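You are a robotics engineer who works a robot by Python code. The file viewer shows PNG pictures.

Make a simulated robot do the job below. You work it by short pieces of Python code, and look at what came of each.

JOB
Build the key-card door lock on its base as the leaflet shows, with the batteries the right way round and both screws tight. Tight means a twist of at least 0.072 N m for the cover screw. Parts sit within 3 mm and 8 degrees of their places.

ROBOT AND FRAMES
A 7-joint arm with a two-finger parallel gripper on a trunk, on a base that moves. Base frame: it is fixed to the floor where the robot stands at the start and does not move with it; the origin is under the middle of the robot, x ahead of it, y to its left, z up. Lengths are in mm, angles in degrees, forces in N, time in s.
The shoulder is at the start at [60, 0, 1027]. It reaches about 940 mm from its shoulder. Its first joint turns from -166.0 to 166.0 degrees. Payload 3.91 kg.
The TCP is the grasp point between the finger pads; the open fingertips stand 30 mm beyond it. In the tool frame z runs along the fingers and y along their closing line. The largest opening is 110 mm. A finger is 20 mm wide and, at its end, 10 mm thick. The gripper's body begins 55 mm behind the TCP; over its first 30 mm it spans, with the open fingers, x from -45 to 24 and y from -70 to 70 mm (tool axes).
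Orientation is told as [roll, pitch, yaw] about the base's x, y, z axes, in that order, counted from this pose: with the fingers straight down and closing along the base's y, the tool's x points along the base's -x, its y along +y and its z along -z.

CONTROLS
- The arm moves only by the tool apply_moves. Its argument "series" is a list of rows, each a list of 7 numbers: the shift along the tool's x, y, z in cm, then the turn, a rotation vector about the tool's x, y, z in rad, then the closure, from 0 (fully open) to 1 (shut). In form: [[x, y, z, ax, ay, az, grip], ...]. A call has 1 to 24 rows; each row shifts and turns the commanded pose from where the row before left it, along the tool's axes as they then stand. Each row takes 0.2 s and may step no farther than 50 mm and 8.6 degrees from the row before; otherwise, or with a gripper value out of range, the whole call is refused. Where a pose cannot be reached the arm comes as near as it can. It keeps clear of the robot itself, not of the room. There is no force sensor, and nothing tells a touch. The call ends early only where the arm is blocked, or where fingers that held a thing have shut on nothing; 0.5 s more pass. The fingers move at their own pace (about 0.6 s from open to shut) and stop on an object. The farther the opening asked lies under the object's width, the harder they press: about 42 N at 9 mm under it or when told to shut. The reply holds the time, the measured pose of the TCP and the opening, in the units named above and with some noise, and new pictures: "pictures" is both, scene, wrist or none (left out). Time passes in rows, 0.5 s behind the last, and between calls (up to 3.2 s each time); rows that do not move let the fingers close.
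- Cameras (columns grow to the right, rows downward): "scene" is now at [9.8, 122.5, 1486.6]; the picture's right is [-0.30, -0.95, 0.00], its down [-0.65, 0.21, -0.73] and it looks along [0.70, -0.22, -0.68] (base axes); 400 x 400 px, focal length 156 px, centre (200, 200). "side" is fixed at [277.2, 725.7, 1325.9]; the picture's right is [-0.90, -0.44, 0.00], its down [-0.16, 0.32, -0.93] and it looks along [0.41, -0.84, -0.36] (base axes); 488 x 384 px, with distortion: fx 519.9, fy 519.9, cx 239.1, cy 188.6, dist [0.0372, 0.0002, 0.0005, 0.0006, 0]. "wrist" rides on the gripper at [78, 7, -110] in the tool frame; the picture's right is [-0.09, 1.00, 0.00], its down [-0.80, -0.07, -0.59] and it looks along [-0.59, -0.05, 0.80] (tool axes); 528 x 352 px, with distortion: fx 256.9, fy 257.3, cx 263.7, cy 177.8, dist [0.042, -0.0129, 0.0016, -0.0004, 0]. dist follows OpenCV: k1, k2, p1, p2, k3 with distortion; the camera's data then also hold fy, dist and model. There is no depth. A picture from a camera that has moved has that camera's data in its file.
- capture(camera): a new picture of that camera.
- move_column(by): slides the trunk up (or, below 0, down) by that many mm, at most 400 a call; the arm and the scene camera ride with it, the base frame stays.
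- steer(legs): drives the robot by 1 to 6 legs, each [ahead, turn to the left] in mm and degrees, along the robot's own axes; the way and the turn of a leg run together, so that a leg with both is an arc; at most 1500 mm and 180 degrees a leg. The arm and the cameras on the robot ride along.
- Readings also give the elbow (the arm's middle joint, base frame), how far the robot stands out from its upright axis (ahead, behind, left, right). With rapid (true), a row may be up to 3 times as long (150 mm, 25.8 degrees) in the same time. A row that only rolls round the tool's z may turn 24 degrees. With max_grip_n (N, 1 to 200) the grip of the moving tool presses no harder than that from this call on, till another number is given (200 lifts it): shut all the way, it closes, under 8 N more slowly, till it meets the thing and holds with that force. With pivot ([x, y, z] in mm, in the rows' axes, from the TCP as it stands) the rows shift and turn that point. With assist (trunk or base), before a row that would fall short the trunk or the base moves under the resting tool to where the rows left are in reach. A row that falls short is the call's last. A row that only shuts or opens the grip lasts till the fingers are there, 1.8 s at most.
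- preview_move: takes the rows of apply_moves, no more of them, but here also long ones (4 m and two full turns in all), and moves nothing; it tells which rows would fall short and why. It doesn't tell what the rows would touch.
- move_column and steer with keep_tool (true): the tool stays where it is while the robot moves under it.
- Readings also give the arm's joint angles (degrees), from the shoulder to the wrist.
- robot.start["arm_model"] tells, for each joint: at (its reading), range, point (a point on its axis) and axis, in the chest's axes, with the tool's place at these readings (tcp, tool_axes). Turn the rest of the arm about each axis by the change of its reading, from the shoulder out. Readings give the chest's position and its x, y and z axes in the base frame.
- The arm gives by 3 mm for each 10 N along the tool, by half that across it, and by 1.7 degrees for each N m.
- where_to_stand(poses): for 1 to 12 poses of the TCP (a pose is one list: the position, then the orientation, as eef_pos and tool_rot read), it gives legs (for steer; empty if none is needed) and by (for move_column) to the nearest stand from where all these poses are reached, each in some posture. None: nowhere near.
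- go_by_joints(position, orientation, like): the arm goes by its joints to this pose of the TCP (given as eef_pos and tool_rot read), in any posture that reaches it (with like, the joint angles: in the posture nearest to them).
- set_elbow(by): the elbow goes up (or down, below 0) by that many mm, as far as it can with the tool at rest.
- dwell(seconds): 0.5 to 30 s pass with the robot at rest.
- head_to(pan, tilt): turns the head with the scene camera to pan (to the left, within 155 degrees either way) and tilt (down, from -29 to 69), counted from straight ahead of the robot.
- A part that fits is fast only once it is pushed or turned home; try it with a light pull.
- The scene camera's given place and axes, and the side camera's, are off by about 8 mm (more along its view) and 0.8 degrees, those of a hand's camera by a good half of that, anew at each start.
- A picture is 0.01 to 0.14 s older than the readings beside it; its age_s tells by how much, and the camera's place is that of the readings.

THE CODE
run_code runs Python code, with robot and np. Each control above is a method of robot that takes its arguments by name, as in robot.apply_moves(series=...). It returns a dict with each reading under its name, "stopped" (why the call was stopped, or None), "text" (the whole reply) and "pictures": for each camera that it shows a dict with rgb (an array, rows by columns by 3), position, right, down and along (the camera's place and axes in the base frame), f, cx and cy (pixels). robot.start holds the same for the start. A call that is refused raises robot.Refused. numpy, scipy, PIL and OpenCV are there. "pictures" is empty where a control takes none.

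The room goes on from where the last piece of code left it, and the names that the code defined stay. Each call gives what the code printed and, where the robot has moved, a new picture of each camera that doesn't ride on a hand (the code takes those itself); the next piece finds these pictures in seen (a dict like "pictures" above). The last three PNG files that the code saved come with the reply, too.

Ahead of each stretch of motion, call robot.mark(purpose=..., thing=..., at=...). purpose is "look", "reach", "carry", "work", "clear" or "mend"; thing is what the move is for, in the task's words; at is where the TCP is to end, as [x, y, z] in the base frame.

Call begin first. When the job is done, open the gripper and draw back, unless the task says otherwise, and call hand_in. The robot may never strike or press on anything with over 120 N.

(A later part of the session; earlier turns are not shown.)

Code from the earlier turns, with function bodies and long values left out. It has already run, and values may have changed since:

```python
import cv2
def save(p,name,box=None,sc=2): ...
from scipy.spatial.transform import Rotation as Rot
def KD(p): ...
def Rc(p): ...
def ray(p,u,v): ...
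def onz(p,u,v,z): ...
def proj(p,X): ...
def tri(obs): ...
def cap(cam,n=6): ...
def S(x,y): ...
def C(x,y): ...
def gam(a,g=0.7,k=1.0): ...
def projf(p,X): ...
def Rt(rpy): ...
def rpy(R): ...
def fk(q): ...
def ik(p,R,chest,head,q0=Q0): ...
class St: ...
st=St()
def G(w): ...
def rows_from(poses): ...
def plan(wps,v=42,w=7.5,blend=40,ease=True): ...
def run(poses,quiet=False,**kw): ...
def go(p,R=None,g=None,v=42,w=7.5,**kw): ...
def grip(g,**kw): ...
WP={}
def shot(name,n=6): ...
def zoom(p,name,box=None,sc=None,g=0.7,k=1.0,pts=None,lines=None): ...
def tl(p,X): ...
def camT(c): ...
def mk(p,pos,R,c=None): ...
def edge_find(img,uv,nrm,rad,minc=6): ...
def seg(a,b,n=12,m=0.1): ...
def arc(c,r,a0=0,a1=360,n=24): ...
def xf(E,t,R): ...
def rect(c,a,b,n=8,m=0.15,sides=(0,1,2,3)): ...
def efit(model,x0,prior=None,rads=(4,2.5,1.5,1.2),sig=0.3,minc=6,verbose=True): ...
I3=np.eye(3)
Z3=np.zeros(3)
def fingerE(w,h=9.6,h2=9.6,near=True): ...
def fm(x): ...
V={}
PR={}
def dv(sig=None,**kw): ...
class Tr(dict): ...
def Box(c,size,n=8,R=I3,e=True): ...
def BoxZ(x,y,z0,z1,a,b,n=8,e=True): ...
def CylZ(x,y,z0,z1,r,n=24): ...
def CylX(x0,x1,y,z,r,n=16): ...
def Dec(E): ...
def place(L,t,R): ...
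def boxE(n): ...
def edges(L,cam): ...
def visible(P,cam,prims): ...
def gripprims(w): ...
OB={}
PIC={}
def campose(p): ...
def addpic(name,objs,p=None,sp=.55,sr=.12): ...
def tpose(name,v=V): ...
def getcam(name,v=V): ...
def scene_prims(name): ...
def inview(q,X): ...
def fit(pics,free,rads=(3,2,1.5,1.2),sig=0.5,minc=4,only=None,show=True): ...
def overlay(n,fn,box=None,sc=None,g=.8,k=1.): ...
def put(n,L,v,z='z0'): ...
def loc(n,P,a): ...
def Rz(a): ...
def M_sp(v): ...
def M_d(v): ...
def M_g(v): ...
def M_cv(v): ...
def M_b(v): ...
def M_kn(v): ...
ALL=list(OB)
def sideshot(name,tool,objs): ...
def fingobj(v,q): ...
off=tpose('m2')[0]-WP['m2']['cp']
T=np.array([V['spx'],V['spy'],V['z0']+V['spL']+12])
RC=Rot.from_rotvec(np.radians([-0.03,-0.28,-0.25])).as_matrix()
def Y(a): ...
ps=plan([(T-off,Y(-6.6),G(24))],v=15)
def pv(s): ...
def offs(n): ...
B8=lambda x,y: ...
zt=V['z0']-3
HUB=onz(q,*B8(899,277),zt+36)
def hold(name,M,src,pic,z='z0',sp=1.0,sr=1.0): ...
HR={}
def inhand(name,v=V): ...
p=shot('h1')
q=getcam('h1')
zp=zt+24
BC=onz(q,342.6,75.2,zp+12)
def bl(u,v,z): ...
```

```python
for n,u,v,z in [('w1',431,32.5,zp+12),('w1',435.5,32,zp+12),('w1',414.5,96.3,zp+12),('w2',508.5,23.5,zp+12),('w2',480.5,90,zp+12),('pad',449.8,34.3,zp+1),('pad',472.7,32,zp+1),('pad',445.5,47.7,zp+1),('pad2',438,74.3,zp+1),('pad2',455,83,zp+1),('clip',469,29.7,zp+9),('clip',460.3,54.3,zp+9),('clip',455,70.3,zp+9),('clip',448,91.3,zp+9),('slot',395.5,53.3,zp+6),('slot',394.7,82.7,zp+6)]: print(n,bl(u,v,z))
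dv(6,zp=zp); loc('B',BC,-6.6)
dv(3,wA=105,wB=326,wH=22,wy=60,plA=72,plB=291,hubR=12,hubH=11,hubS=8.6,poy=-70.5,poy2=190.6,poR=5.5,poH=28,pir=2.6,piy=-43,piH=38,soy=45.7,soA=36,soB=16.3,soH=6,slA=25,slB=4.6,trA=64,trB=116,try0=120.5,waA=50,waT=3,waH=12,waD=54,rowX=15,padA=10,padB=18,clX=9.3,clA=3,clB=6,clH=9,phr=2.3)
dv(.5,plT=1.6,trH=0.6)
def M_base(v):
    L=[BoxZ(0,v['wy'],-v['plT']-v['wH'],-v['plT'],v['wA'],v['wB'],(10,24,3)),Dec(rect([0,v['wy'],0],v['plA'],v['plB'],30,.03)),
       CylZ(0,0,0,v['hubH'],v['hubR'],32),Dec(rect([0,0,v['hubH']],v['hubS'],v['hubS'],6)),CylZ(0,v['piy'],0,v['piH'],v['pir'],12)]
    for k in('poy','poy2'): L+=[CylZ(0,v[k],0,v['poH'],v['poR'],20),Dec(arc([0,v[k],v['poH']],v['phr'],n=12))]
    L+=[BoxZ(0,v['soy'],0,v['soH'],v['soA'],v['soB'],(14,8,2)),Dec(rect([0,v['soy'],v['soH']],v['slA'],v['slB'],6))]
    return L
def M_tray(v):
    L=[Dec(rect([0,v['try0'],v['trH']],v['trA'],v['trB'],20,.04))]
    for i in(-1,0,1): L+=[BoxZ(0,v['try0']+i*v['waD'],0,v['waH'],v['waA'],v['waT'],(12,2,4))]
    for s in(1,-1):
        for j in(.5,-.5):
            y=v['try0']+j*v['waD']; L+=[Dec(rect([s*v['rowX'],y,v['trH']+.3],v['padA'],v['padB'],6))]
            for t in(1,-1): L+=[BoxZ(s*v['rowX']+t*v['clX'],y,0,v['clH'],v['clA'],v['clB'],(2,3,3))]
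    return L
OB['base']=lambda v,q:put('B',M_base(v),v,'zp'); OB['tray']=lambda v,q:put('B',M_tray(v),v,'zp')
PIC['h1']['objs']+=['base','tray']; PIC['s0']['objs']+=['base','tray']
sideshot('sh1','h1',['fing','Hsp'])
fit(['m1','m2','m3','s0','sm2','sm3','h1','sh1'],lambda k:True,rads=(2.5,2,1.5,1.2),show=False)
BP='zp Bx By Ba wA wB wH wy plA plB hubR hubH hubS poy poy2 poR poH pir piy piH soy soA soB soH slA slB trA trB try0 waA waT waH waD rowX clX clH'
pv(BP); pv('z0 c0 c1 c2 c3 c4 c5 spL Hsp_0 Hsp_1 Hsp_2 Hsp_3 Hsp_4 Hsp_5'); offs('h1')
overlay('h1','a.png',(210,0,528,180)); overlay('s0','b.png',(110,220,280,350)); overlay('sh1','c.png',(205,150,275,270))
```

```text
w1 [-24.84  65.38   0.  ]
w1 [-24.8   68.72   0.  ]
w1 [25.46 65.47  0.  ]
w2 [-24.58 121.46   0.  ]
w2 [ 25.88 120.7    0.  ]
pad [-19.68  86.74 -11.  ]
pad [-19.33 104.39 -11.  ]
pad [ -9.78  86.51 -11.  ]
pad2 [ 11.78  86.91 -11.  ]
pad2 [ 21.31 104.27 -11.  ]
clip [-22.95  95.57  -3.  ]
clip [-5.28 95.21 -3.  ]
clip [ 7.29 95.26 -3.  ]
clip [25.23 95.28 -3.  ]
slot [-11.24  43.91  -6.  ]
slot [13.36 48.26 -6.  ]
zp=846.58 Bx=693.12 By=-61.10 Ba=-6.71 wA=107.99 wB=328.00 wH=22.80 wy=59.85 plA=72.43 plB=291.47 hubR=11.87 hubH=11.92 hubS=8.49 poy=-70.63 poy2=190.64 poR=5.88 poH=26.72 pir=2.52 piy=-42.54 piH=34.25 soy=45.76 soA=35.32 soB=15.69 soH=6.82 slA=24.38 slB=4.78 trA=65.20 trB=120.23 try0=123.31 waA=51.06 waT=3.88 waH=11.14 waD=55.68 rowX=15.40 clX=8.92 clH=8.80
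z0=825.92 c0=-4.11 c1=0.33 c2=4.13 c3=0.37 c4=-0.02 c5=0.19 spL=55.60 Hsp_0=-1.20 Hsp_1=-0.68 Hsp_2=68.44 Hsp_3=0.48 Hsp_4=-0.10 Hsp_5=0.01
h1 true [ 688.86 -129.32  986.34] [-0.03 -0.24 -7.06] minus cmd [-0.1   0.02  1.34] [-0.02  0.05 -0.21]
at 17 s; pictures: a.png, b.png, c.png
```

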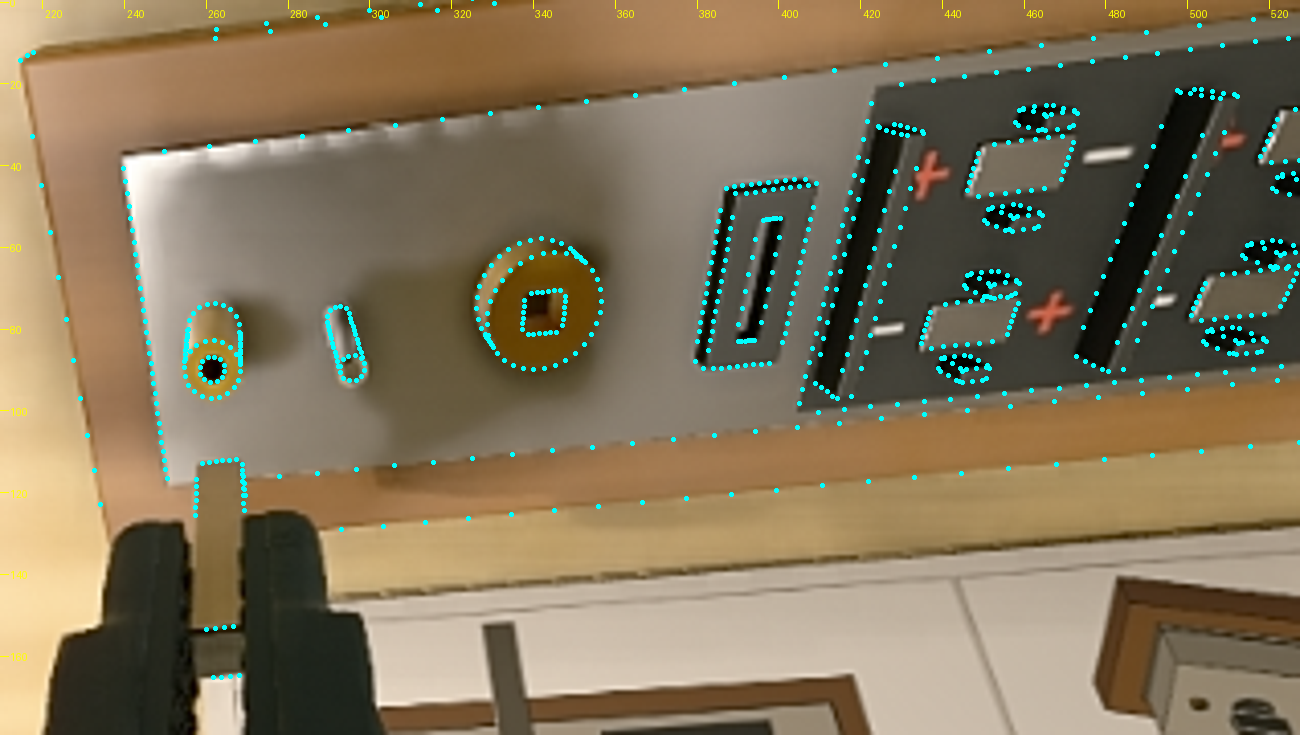

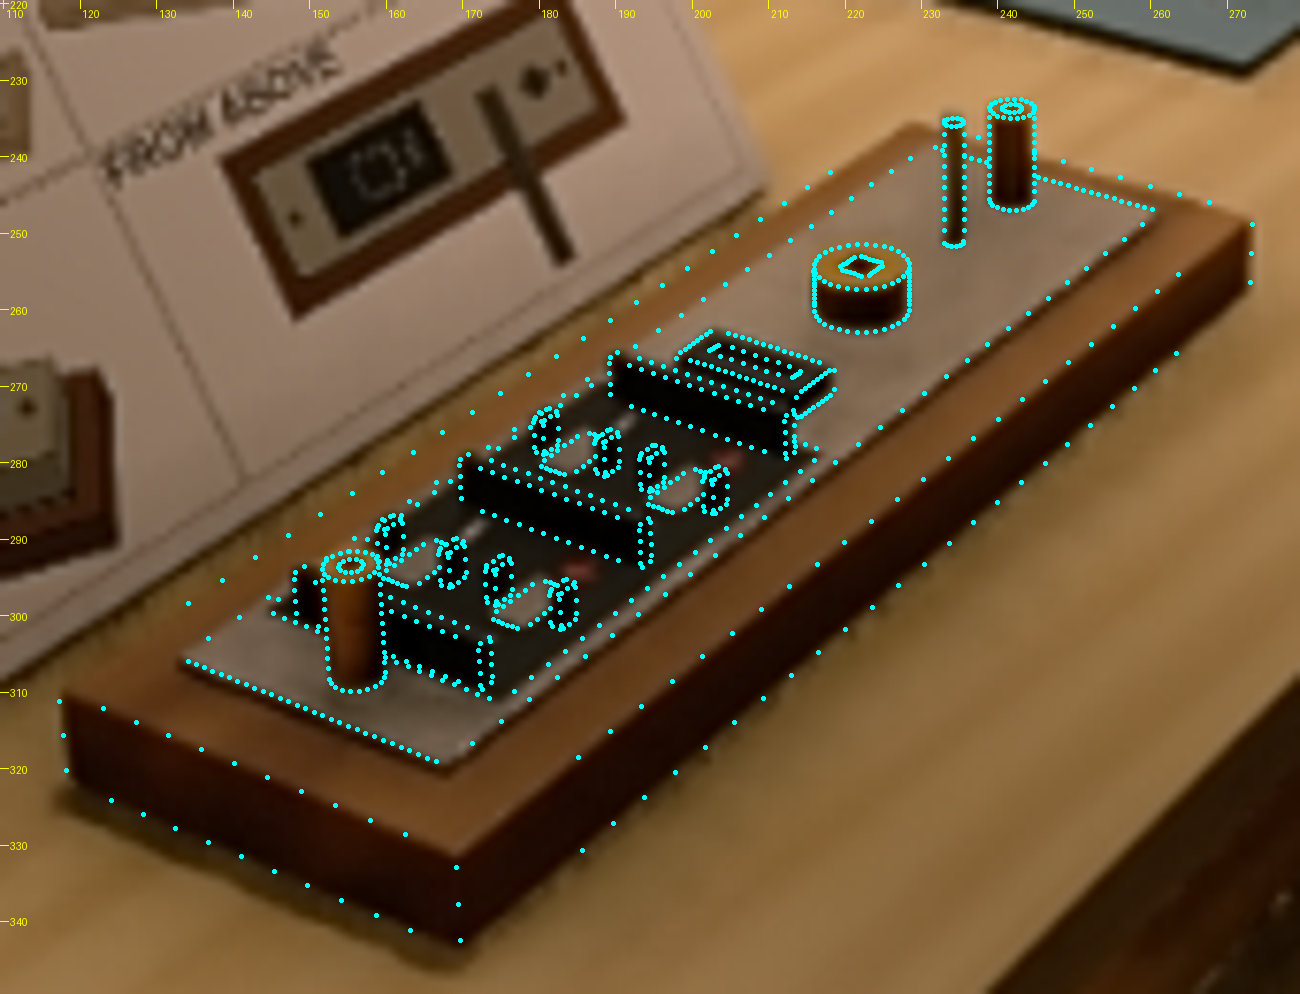

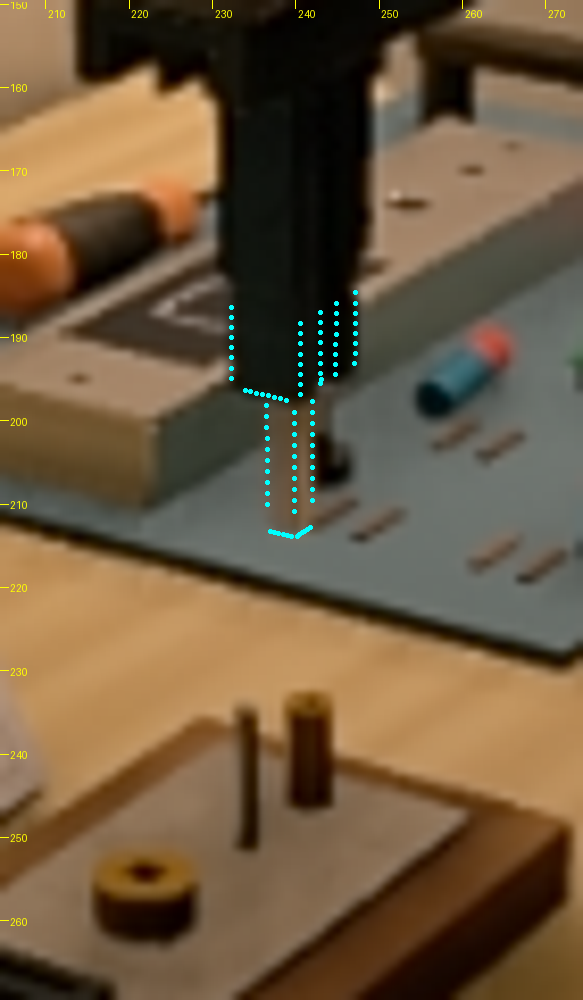

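```python
OB['pads']=lambda v,q:place([Dec(fingerE(q['open'],9.55,9.6))],q['tp'],q['tR'])
PIC['cal']=dict(p=WP['m1'],objs=['pads'],side=False); dv(1e-3,**{'cal_%d'%i:0 for i in range(6)})
PIC['cal2']=dict(p=WP['m2'],objs=['pads'],side=False); dv(1e-3,**{'cal2_%d'%i:0 for i in range(6)})
def scene_prims(name):
    q=getcam(name); O=PIC[name]['objs']; pr=sum([OB[o](V,q) for o in O+PIC[name].get('occ',[])],[])
    if 'tp' in q and 'fing' not in O and 'pads' not in O: pr+=place(gripprims(q['open']),q['tp'],q['tR'])
    return q,pr
GL=['cal','cal2','m1','m2','m3','s0','sm2','sm3','h1','sh1']
fit(GL,lambda k:True,rads=(1.5,1.2),show=False); pv('z0 zp Bx By Ba c0 c1 c2 c3 c4 c5 spL Hsp_0 Hsp_1 Hsp_2 Hsp_3 Hsp_4 Hsp_5')
def bw(x,y,z): return np.array([V['Bx'],V['By'],V['zp']])+Rz(V['Ba'])@np.array([x,y,z],float)
def wb(P): return Rz(-V['Ba'])@(np.array(P)-bw(0,0,0))
def toolfor(h,P,Rp):
    t,Rh=inhand(h); R=Rp@Rh.T; return np.array(P)-R@t,R
def cmd(T,R,n):
    t,Rr=tpose(n); return T-(t-WP[n]['cp']), (Rr@WP[n]['cR'].T).T@R
def where(h,n,a=0):
    t,R=tpose(n); th,Rh=inhand(h); P=wb(t+R@th); e=np.degrees(Rot.from_matrix(Rz(-V['Ba'])@R@Rh@Rz(-a)).as_rotvec()); print(h,'in base coords',P,'rot',e); return P
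T,R=cmd(*toolfor('Hsp',bw(0,0,V['hubH']+4),Rz(V['Ba'])),'h1'); print(T,rpy(R))
run(plan([(T+[0,0,22],R,None),(T,R,None)],v=25,blend=20))
p=shot('h2'); addpic('h2',['base','tray','Hsp']); sideshot('sh2','h2',['fing','Hsp','base']); PIC['sh2']['occ']=['tray']
fit(['h2'],['h2_*'],show=False); GL+=['h2','sh2']
fit(GL,lambda k:True,rads=(1.5,1.2),show=False); pv('z0 zp Bx By Ba hubS hubH c0 c1 c2 c3 c4 c5 spL spW Hsp_0 Hsp_1 Hsp_2 Hsp_3 Hsp_4 Hsp_5'); offs('h2'); where('Hsp','h2')
overlay('h2','a.png',(100,0,528,220)); zoom(p,'b.png',(230,80,300,140)); overlay('sh2','c.png',(200,215,250,270))
```

```text
z0=826.63 zp=847.16 Bx=693.27 By=-60.67 Ba=-6.73 c0=-3.79 c1=0.54 c2=3.36 c3=0.36 c4=-0.07 c5=0.24 spL=55.79 Hsp_0=-1.34 Hsp_1=-0.52 Hsp_2=68.41 Hsp_3=0.33 Hsp_4=-0.04 Hsp_5=0.03
[691.78 -60.54 930.11] [ 0.39 -0.2  -7.12]
t 18.2 pos [692.2, -60.7, 931.2] rot [0.3, -0.3, -7.0] open 6.8 err [ 0.42 -0.16  1.09] [-0.1  -0.09  0.12] q [-57.0, 27.8, -25.4, 108.4, 16.1, 46.8, 25.8] chest z 1026.4
z0=826.57 zp=847.17 Bx=693.42 By=-60.24 Ba=-6.74 hubS=8.52 hubH=11.96 c0=-3.65 c1=0.59 c2=3.19 c3=0.38 c4=-0.12 c5=0.24 spL=56.39 spW=7.64 Hsp_0=-1.45 Hsp_1=-0.65 Hsp_2=68.37 Hsp_3=0.46 Hsp_4=-0.45 Hsp_5=-0.12
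h2 true [691.91 -60.72 930.9 ] [ 0.28 -0.37 -6.96] minus cmd [ 0.13 -0.18  0.8 ] [-0.12 -0.16  0.16]
Hsp in base coords [ 0.44 -0.97 15.37] rot [-0.21 -0.65  0.51]
at 18 s; pictures: scene, side, a.png, b.png, c.png
```

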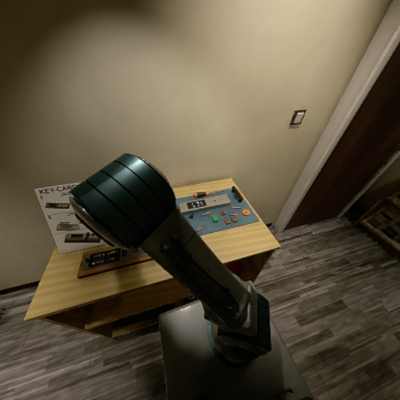

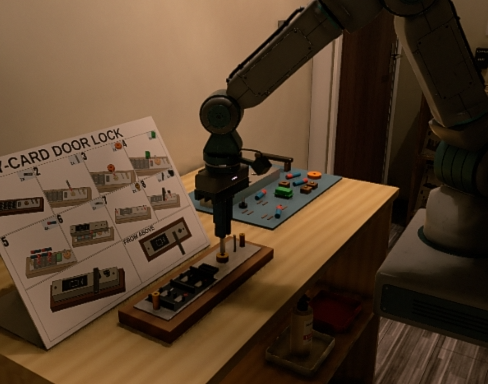

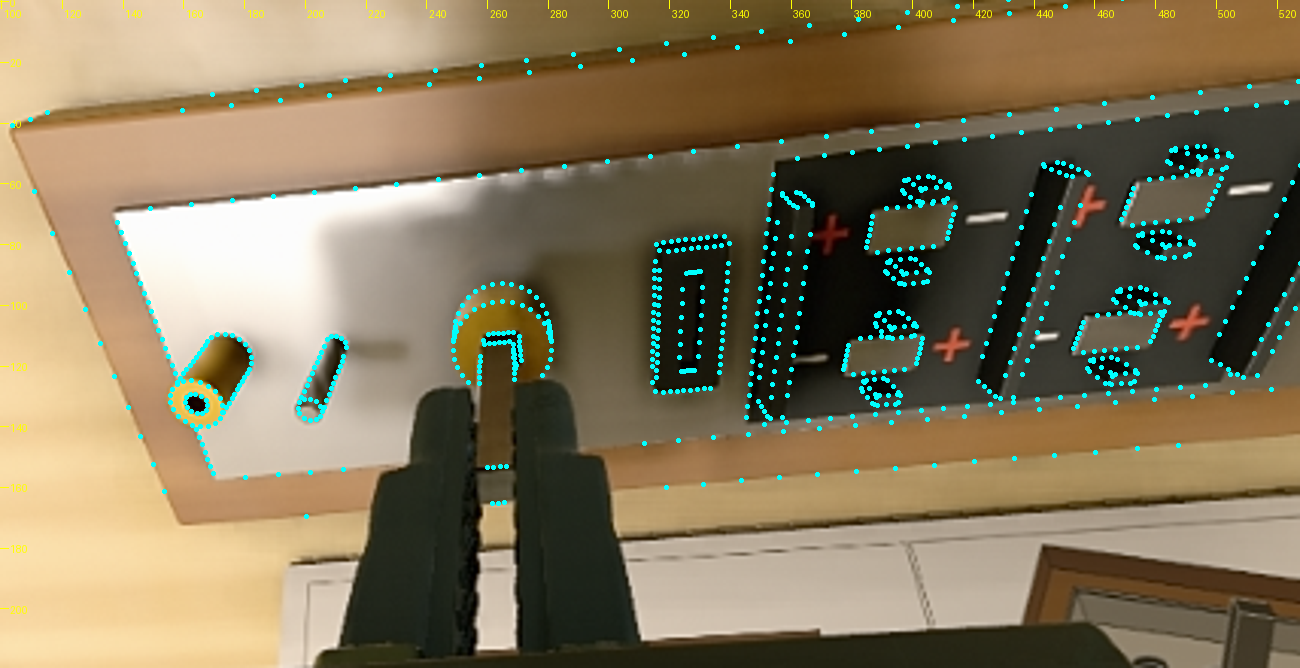

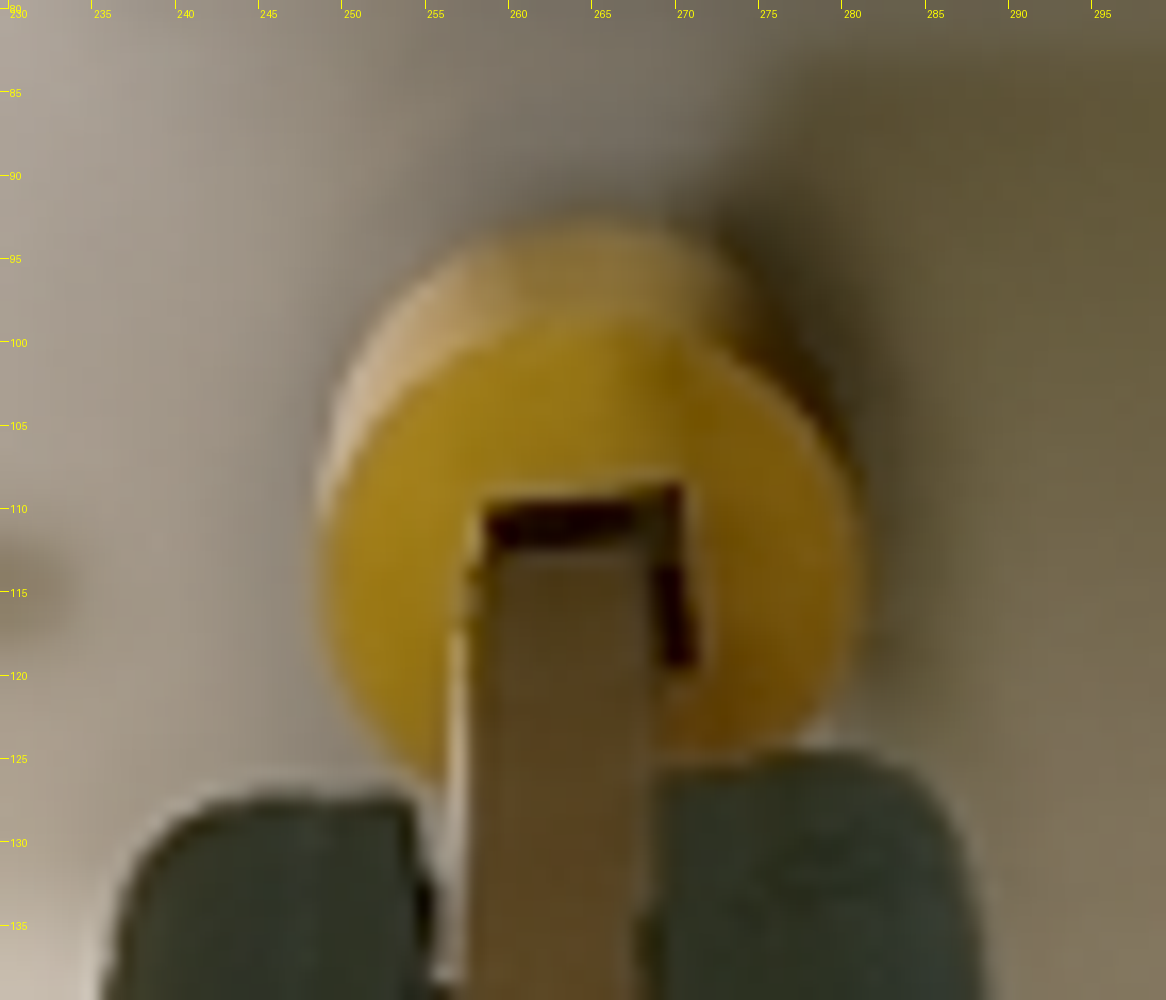

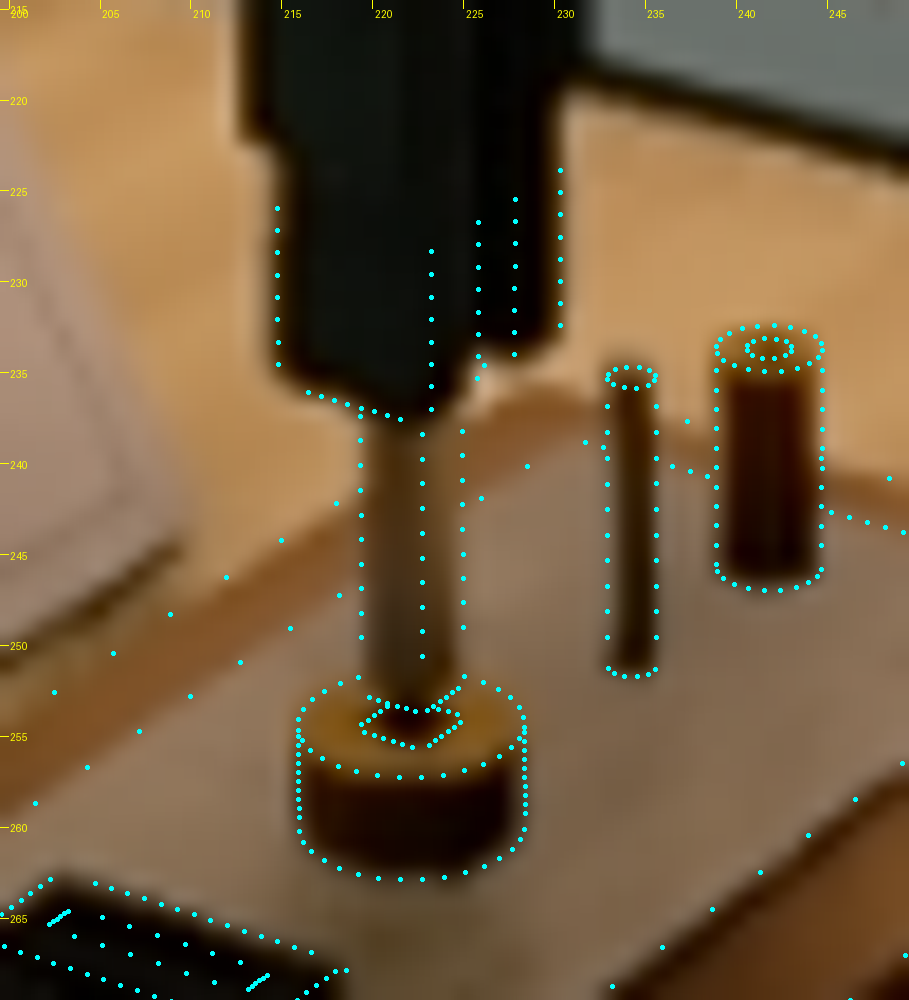

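```python
def tgt(h,x,y,z,n,a=0): return cmd(*toolfor(h,bw(x,y,z),Rz(V['Ba']+a)),n)
def look(n,objs,free=(),rads=(3,2,1.5,1.2),occ=None):
    p=shot(n); addpic(n,objs,sp=2,sr=.3); p['p0']=(campose(p)[0]+p['mp'])/2
    if occ: PIC[n]['occ']=occ
    fit([n],[n+'_*']+list(free),rads=rads,show=False); offs(n); return p
robot.mark(purpose='work',thing='spindle',at=tgt('Hsp',0,0,0,'h2')[0].tolist())
run([(*tgt('Hsp',0,0,z,'h2'),1.0) for z in(14,13,11.5,9.5,7,5)])
p=look('h3',['base','tray','Hsp']); where('Hsp','h3'); overlay('h3','a.png',(215,85,315,180))
```

```text
t 19.7 pos [693.6, -59.1, 920.0] rot [0.4, 0.5, -7.7] open 6.8 err [1.41 0.75 0.24] [-0.18  0.07 -0.07] q [-56.1, 29.0, -24.8, 108.2, 17.2, 46.5, 25.4] chest z 1026.3
h3 true [693.15 -59.8  922.19] [ 0.53  0.27 -7.66] minus cmd [0.96 0.05 2.43] [-0.08 -0.17 -0.03]
Hsp in base coords [0.81 0.38 6.64] rot [ 0.04 -0.01 -0.19]
at 20 s; pictures: scene, side, a.png
```

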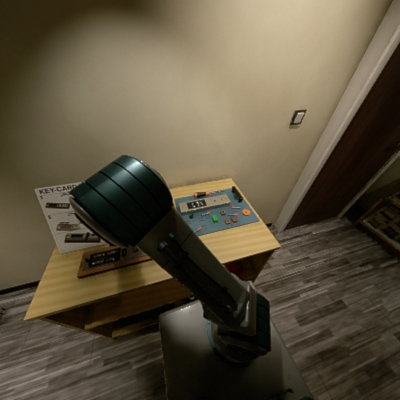

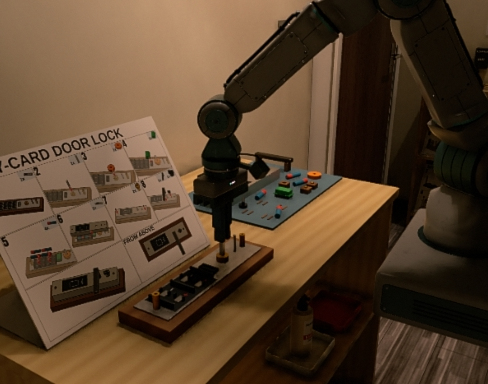

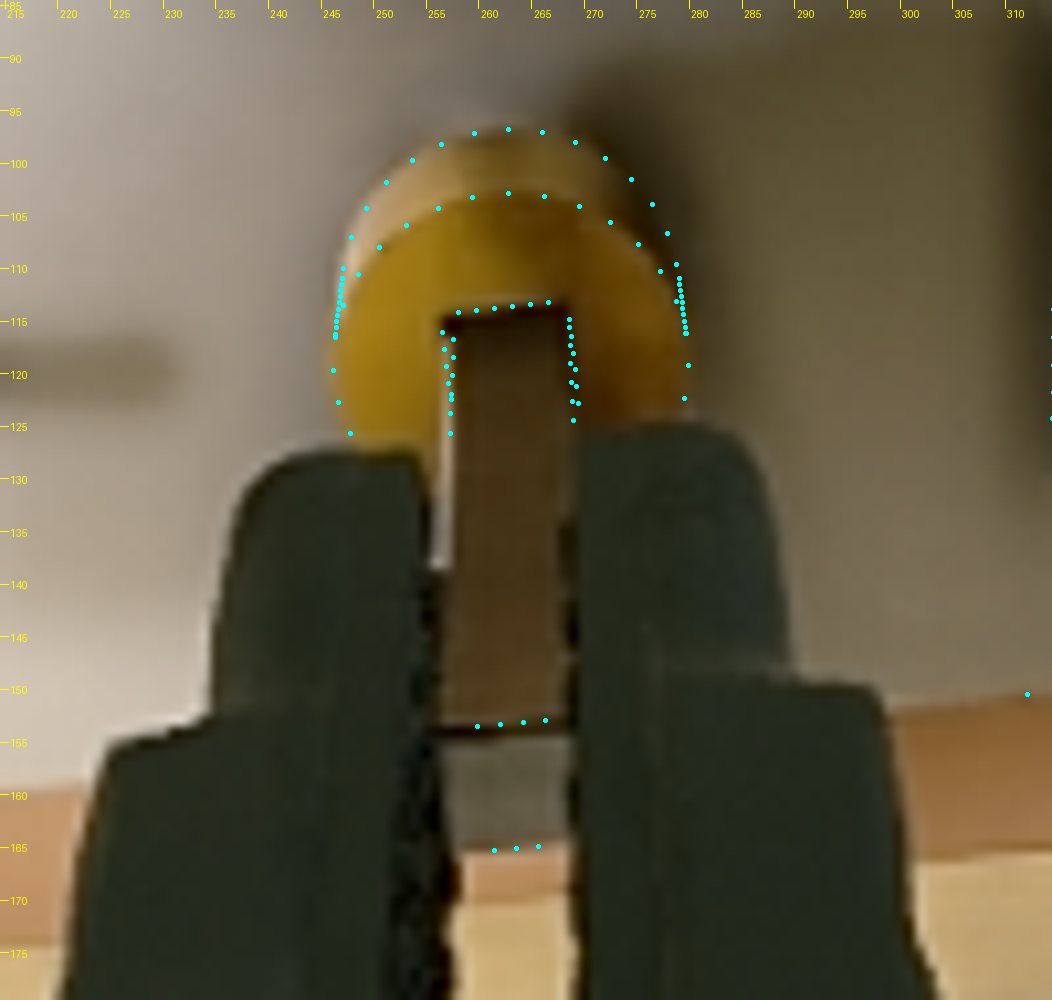

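```python
run([(*tgt('Hsp',-.4,-.2,z,'h2'),1.0) for z in(3,1,-1,-3,-5)])
p=look('h4',['base','tray','Hsp']); where('Hsp','h4'); overlay('h4','a.png',(215,85,315,180))
```

```text
t 20.9 pos [692.1, -60.8, 914.2] rot [0.4, 0.4, -7.7] open 6.8 err [ 0.33 -0.8   4.44] [-0.2  -0.03 -0.07] q [-55.9, 29.7, -24.4, 108.6, 17.5, 45.5, 25.3] chest z 1026.5
h4 true [692.61 -59.62 914.44] [ 0.44  0.19 -7.69] minus cmd [0.84 0.38 4.68] [-0.19 -0.24 -0.06]
Hsp in base coords [ 0.34  0.37 -1.11] rot [-0.05 -0.09 -0.21]
at 21 s; pictures: scene, side, a.png
```

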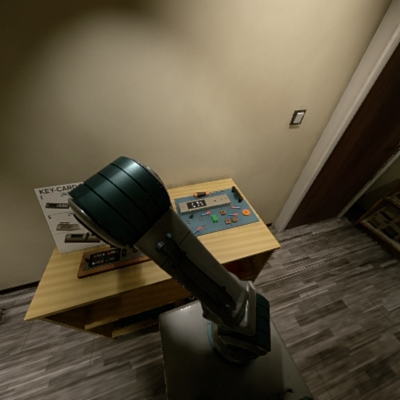

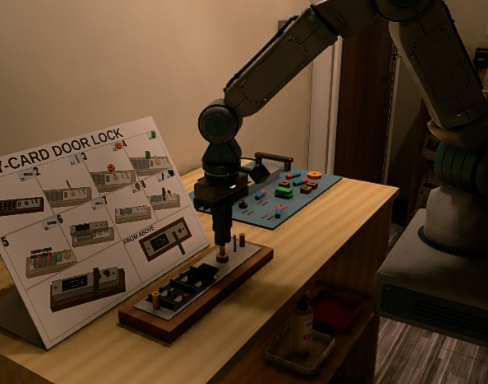

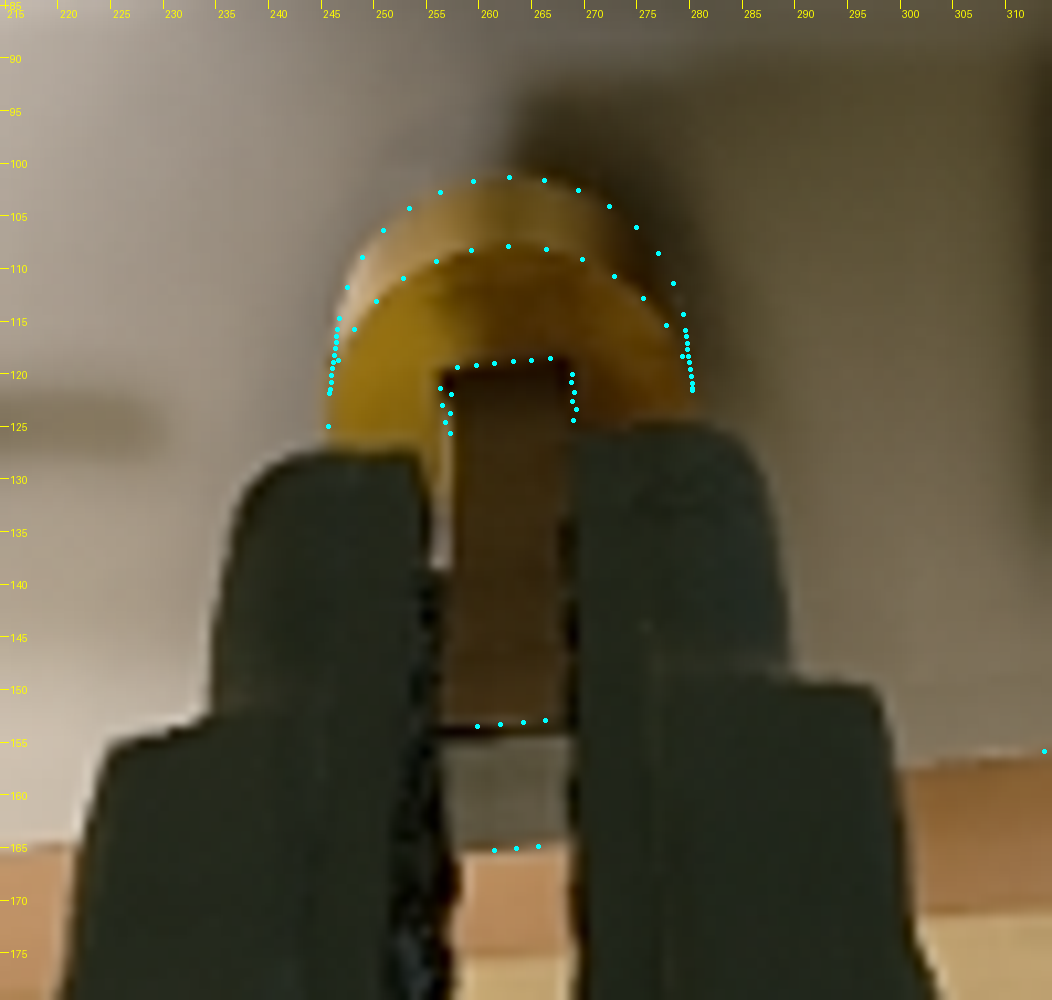

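```python
run([(*tgt('Hsp',-.4,-.2,z,'h2'),1.0) for z in(-7,-8.5)])
p=look('h5',['base','tray','Hsp']); a=where('Hsp','h5')
if a[2]>-2.2:
    run([(*tgt('Hsp',-.4,-.2,z,'h2'),1.0) for z in(-4,-1,0.8)])
    p=look('h6',['base','tray','Hsp']); where('Hsp','h6'); overlay('h6','a.png',(215,85,315,180))
```

```text
t 21.5 pos [692.0, -60.9, 914.1] rot [0.5, 0.3, -7.6] open 6.8 err [ 0.23 -0.9   7.84] [-0.11 -0.14  0.03] q [-55.8, 29.7, -24.3, 108.6, 17.6, 45.3, 25.1] chest z 1026.8
h5 true [692.47 -59.69 914.39] [ 0.56  0.06 -7.65] minus cmd [0.7  0.31 8.13] [-0.08 -0.38 -0.02]
Hsp in base coords [ 0.36  0.43 -1.16] rot [ 0.07 -0.21 -0.18]
t 22.5 pos [692.0, -59.1, 916.9] rot [0.4, 0.2, -7.6] open 6.8 err [0.23 0.9  1.34] [-0.22 -0.22  0.03] q [-56.1, 29.3, -24.5, 108.8, 17.2, 45.4, 25.5] chest z 1027.8
h6 true [692.18 -59.53 915.73] [ 0.42 -0.02 -7.68] minus cmd [0.41 0.47 0.17] [-0.24 -0.44 -0.06]
Hsp in base coords [0.16 0.38 0.18] rot [-0.08 -0.3  -0.21]
at 22 s; pictures: scene, side, a.png
```

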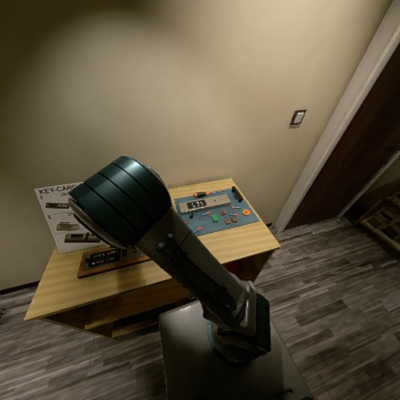

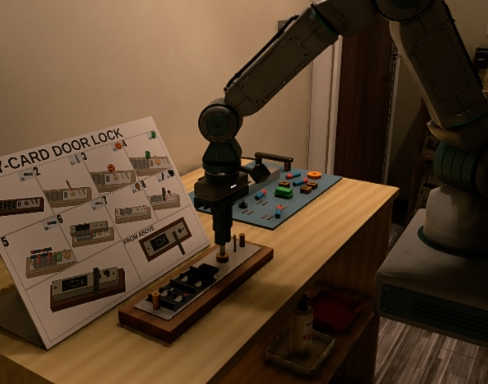

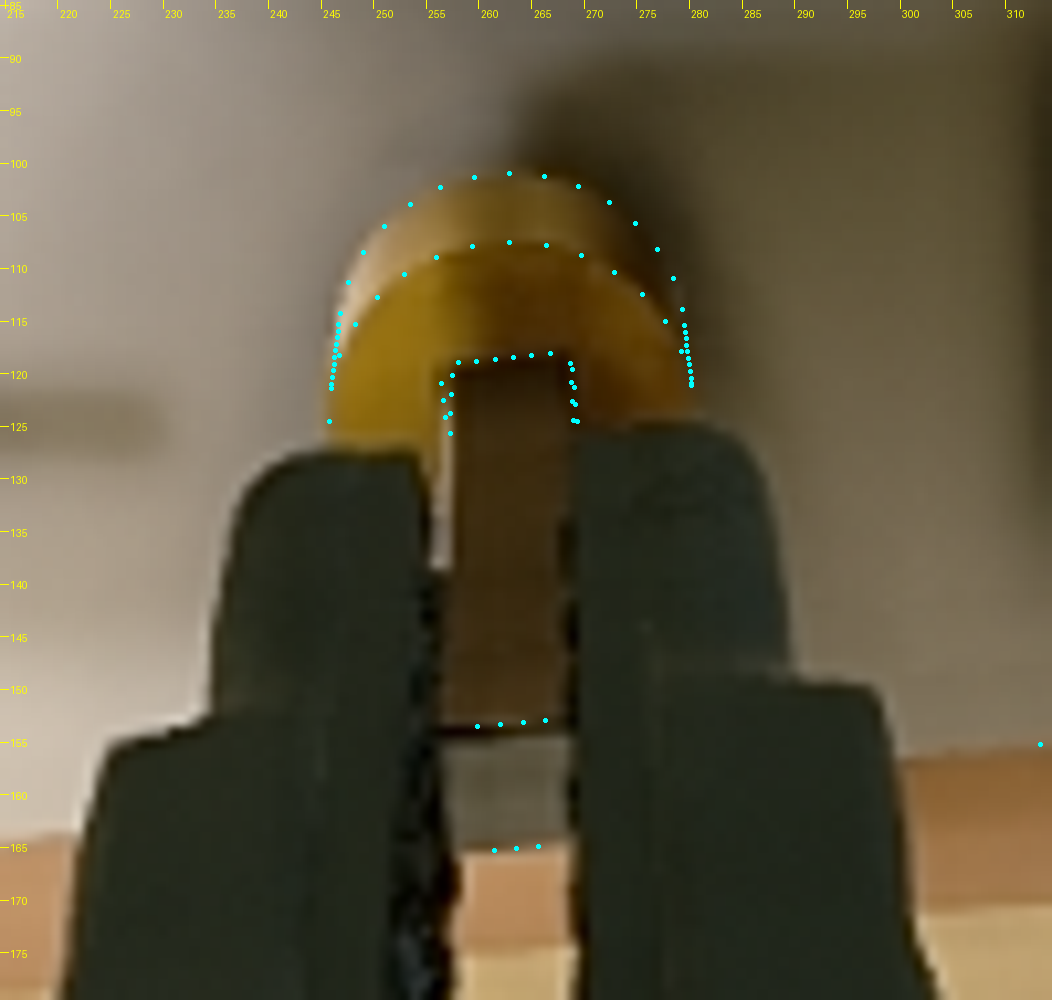

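```python
run([(*tgt('Hsp',-.4,-.2,z,'h2'),1.0) for z in(2.3,)])
p=look('h7',['base','tray','Hsp']); where('Hsp','h7'); overlay('h7','a.png',(215,85,315,180))
for n in('h2','h3','h4','h5','h6','h7'): print(n,WP[n]['cp'],campose(WP[n])[0],WP[n]['mp'],tpose(n)[0])
```

```text
t 23.1 pos [692.0, -59.7, 917.1] rot [0.5, 0.4, -7.8] open 6.8 err [0.23 0.3  0.04] [-0.1  -0.04 -0.17] q [-56.0, 29.2, -24.5, 108.6, 17.2, 45.8, 25.5] chest z 1028.0
h7 true [692.37 -59.56 916.84] [ 0.44  0.13 -7.66] minus cmd [ 0.6   0.44 -0.22] [-0.19 -0.3  -0.03]
Hsp in base coords [0.16 0.41 1.29] rot [-0.05 -0.15 -0.19]
h2 [691.78 -60.54 930.11] [692.41 -59.61 930.39] [692.2 -60.7 931.2] [691.91 -60.72 930.9 ]
h3 [692.19 -59.85 919.76] [691.87 -60.35 921.25] [693.6 -59.1 920. ] [693.15 -59.8  922.19]
h4 [691.77 -60.   909.76] [692.36 -60.19 914.44] [692.1 -60.8 914.2] [692.61 -59.62 914.44]
h5 [691.77 -60.   906.26] [690.95 -59.53 913.44] [692.  -60.9 914.1] [692.47 -59.69 914.39]
h6 [691.77 -60.   915.56] [690.98 -59.06 915.44] [692.  -59.1 916.9] [692.18 -59.53 915.73]
h7 [691.77 -60.   917.06] [693.01 -60.88 916.75] [692.  -59.7 917.1] [692.37 -59.56 916.84]
at 23 s; pictures: scene, side, a.png
```

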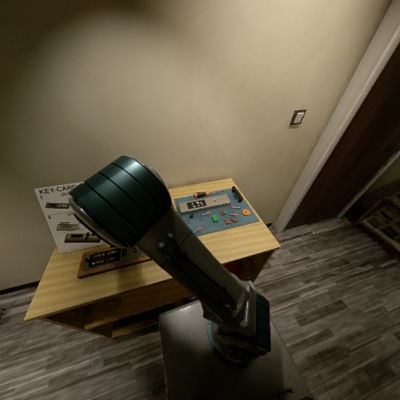

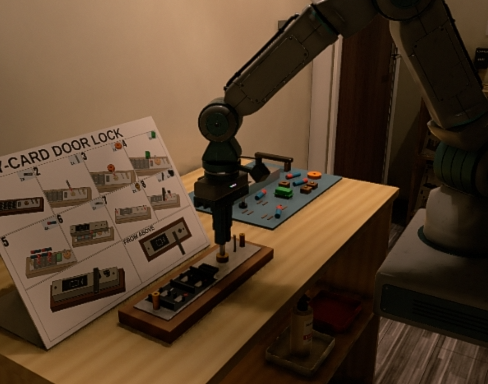

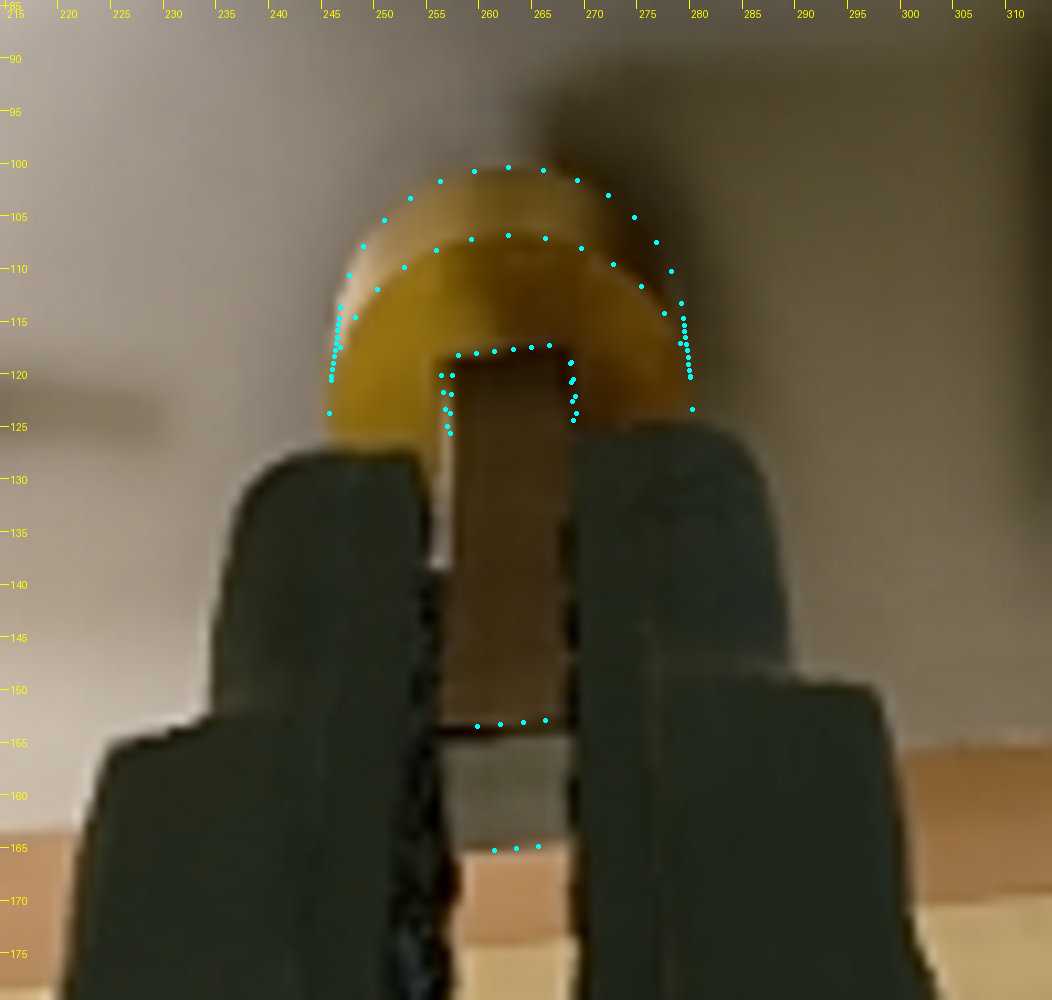

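```python
q=getcam('h1'); s=V['hubS']/2
zoom(q,'a.png',(325,58,362,92),lines=[projf(q,np.array([bw(-s,s,z),bw(s,s,z),bw(s,-s,z)])) for z in(0,-4)],g=.6)
```

```text
at 23 s; pictures: a.png
```

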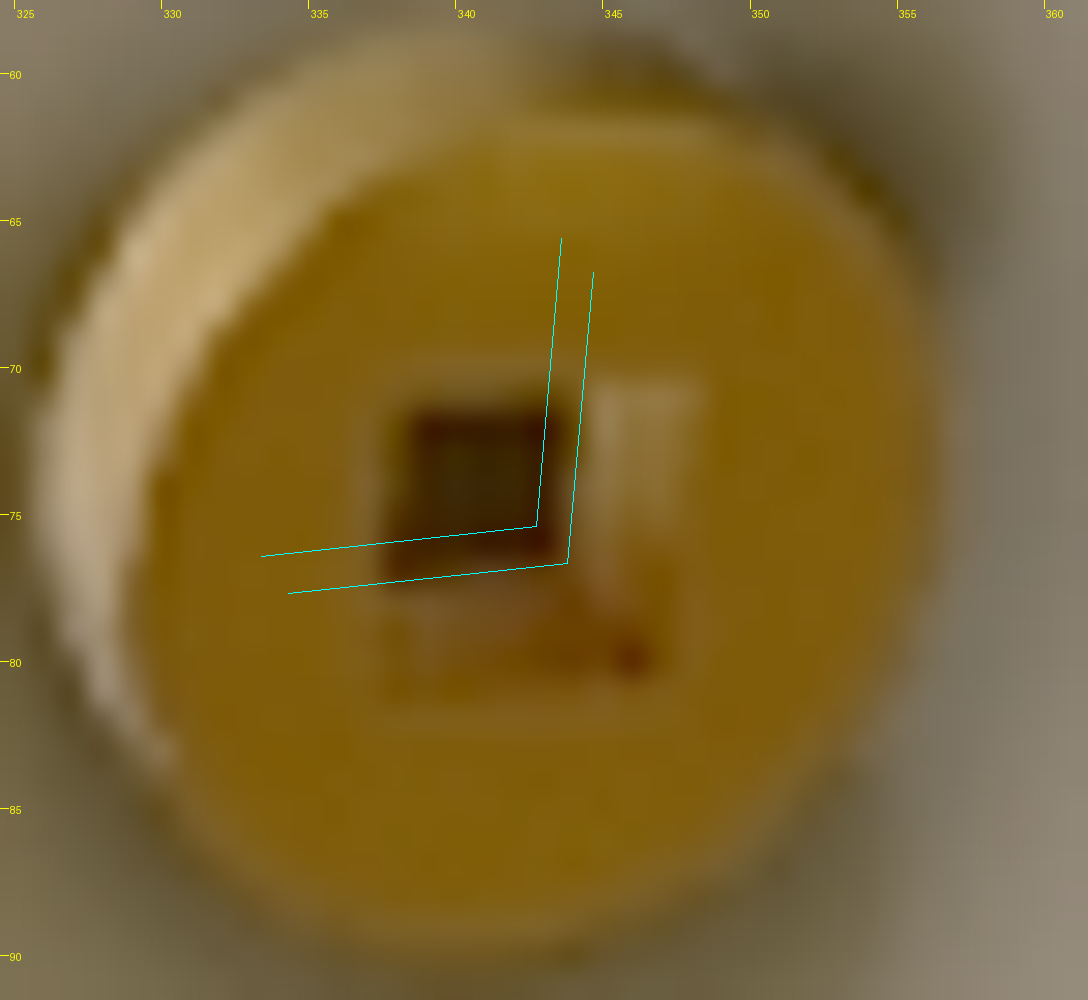

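```python
run([(*tgt('Hsp',-.4,-.2,z,'h2'),1.0) for z in(6,12,17,17,14,12,9,6,3,1,-0.3)])
p=look('h8',['base','tray','Hsp']); where('Hsp','h8'); overlay('h8','a.png',(215,85,315,180))
```

```text
t 25.8 pos [692.0, -59.9, 915.1] rot [0.5, 0.4, -7.8] open 6.8 err [0.23 0.1  0.64] [-0.1  -0.04 -0.17] q [-55.7, 29.4, -24.1, 108.6, 17.2, 45.6, 25.5] chest z 1027.9
h8 true [692.71 -59.61 916.57] [ 0.45  0.15 -7.68] minus cmd [0.94 0.39 2.11] [-0.18 -0.28 -0.05]
Hsp in base coords [0.49 0.41 1.02] rot [-0.04 -0.13 -0.21]
at 26 s; pictures: scene, side, a.png
```

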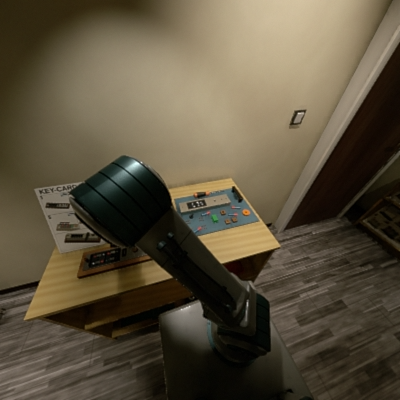

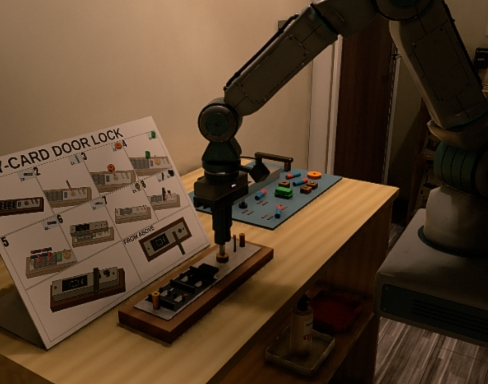

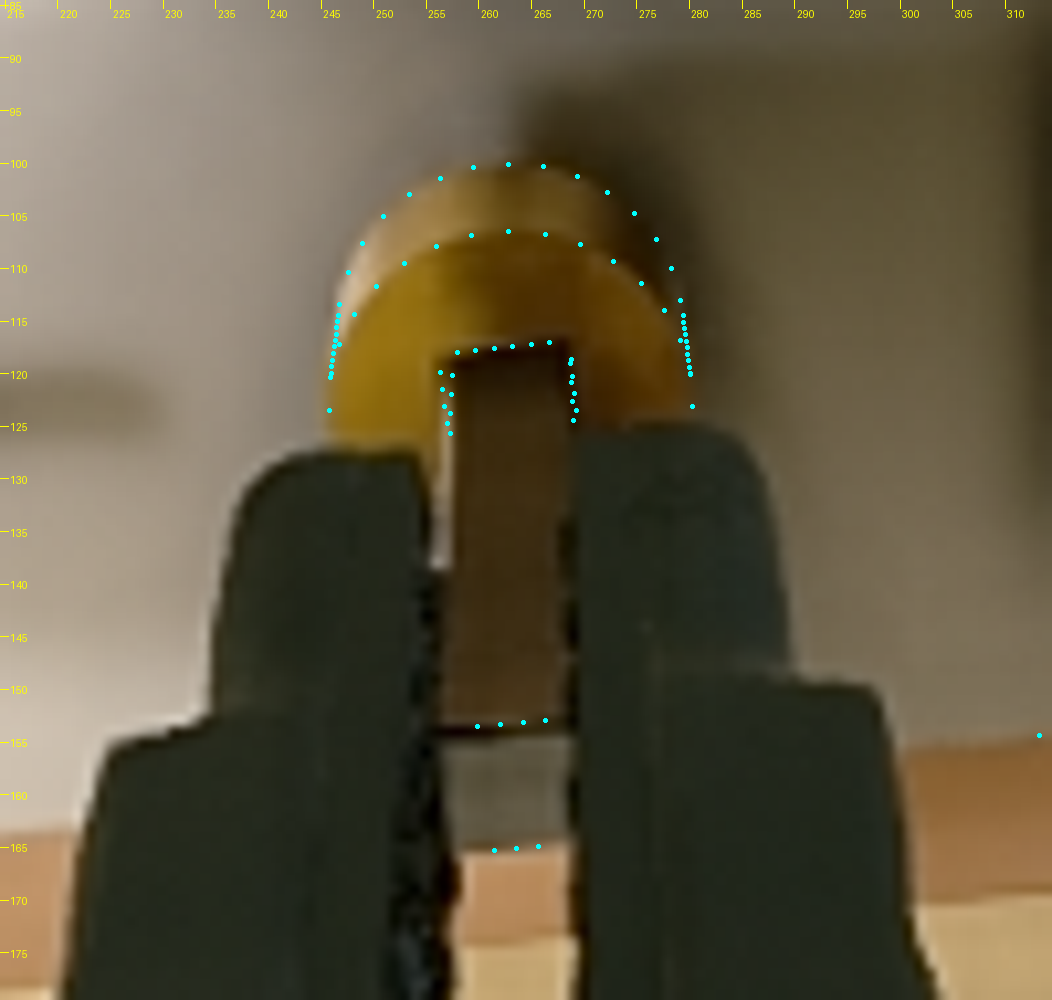

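```python
run([(*tgt('Hsp',0,0,z,'h2'),1.0) for z in(-3,-6,-8.5,-8.5,-5,-2)])
p=look('h9',['base','tray','Hsp']); where('Hsp','h9')
q=mk(WP['m1'],Z3,I3,np.array([V['c%d'%i] for i in range(6)]))
for u,v in [(372,117),(379,118.5),(393.5,138),(398,140.5),(409,141),(426,162.5),(466,201)]:
    o,d=ray(q,u,v); print([o+d*(x-o[0])/d[0] for x in(9.5,7)])
robot.mark(purpose='clear',thing='spindle',at=(st.p+[0,0,50]).tolist())
grip(G(24))
Td=np.array([V['dx'],V['dy'],V['z0']+31.5])
robot.mark(purpose='reach',thing='orange disc',at=Td.tolist())
RC=Rot.from_rotvec(np.radians([0.0,-0.1,0])).as_matrix()
run(plan([(st.p+[0,0,60],None,None),(Td+[0,20,75],Y(V['da']),G(56)),(Td+[0,0,22],None,None)],blend=30))
MAT=['sb','kR','kL','d','g','cv','b1','b2','b3','b4','kn']
p=shot('d1'); addpic('d1',list(MAT)); fit(['d1'],['d1_*'],show=False); offs('d1')
overlay('d1','a.png',(0,0,528,240))
```

```text
t 27.3 pos [692.2, -59.6, 914.6] rot [0.4, 0.3, -7.6] open 6.8 err [0.01 0.25 1.84] [-0.21 -0.12  0.03] q [-56.9, 29.8, -25.7, 108.6, 18.3, 45.6, 24.5] chest z 1027.9
h9 true [692.62 -59.48 914.44] [ 0.45  0.13 -7.6 ] minus cmd [0.43 0.37 1.69] [-0.18 -0.3   0.03]
Hsp in base coords [ 0.41  0.53 -1.11] rot [-0.04 -0.14 -0.13]
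[array([ 9.5 , 61.67, 30.4 ]), array([ 7.  , 63.76, 35.69])]
[array([ 9.5 , 64.55, 27.73]), array([ 7.  , 66.75, 32.91])]
[array([ 9.5 , 63.61,  5.22]), array([ 7.  , 65.77,  9.54])]
[array([ 9.5 , 64.62,  2.55]), array([ 7.  , 66.82,  6.76])]
[array([ 9.5 , 69.04,  1.29]), array([ 7.  , 71.41,  5.45])]
[array([  9.5 ,  67.93, -16.8 ]), array([  7.  ,  70.26, -13.33])]
[array([  9.5 ,  69.3 , -40.45]), array([  7.  ,  71.68, -37.89])]
t 27.8 pos [692.8, -58.8, 913.5] rot [0.3, 0.4, -7.7] open 23.7 err [0.61 1.05 0.74] [-0.3  -0.01 -0.07] q [-56.9, 29.9, -25.6, 108.7, 18.3, 45.5, 24.5] chest z 1028.1
t 32.0 pos [700.2, -658.0, 882.4] rot [0.2, 0.2, -27.3] open 55.7 err [-1.3  -3.62  2.33] [0.27 0.19 0.25] q [11.5, 41.9, -33.6, 97.6, 29.2, 49.8, -34.7] chest z 1028.2
d1 true [ 699.93 -657.38  882.45] [  0.25   0.35 -27.38] minus cmd [-1.56 -3.    2.38] [0.38 0.3  0.17]
at 32 s; pictures: scene, side, a.png
```

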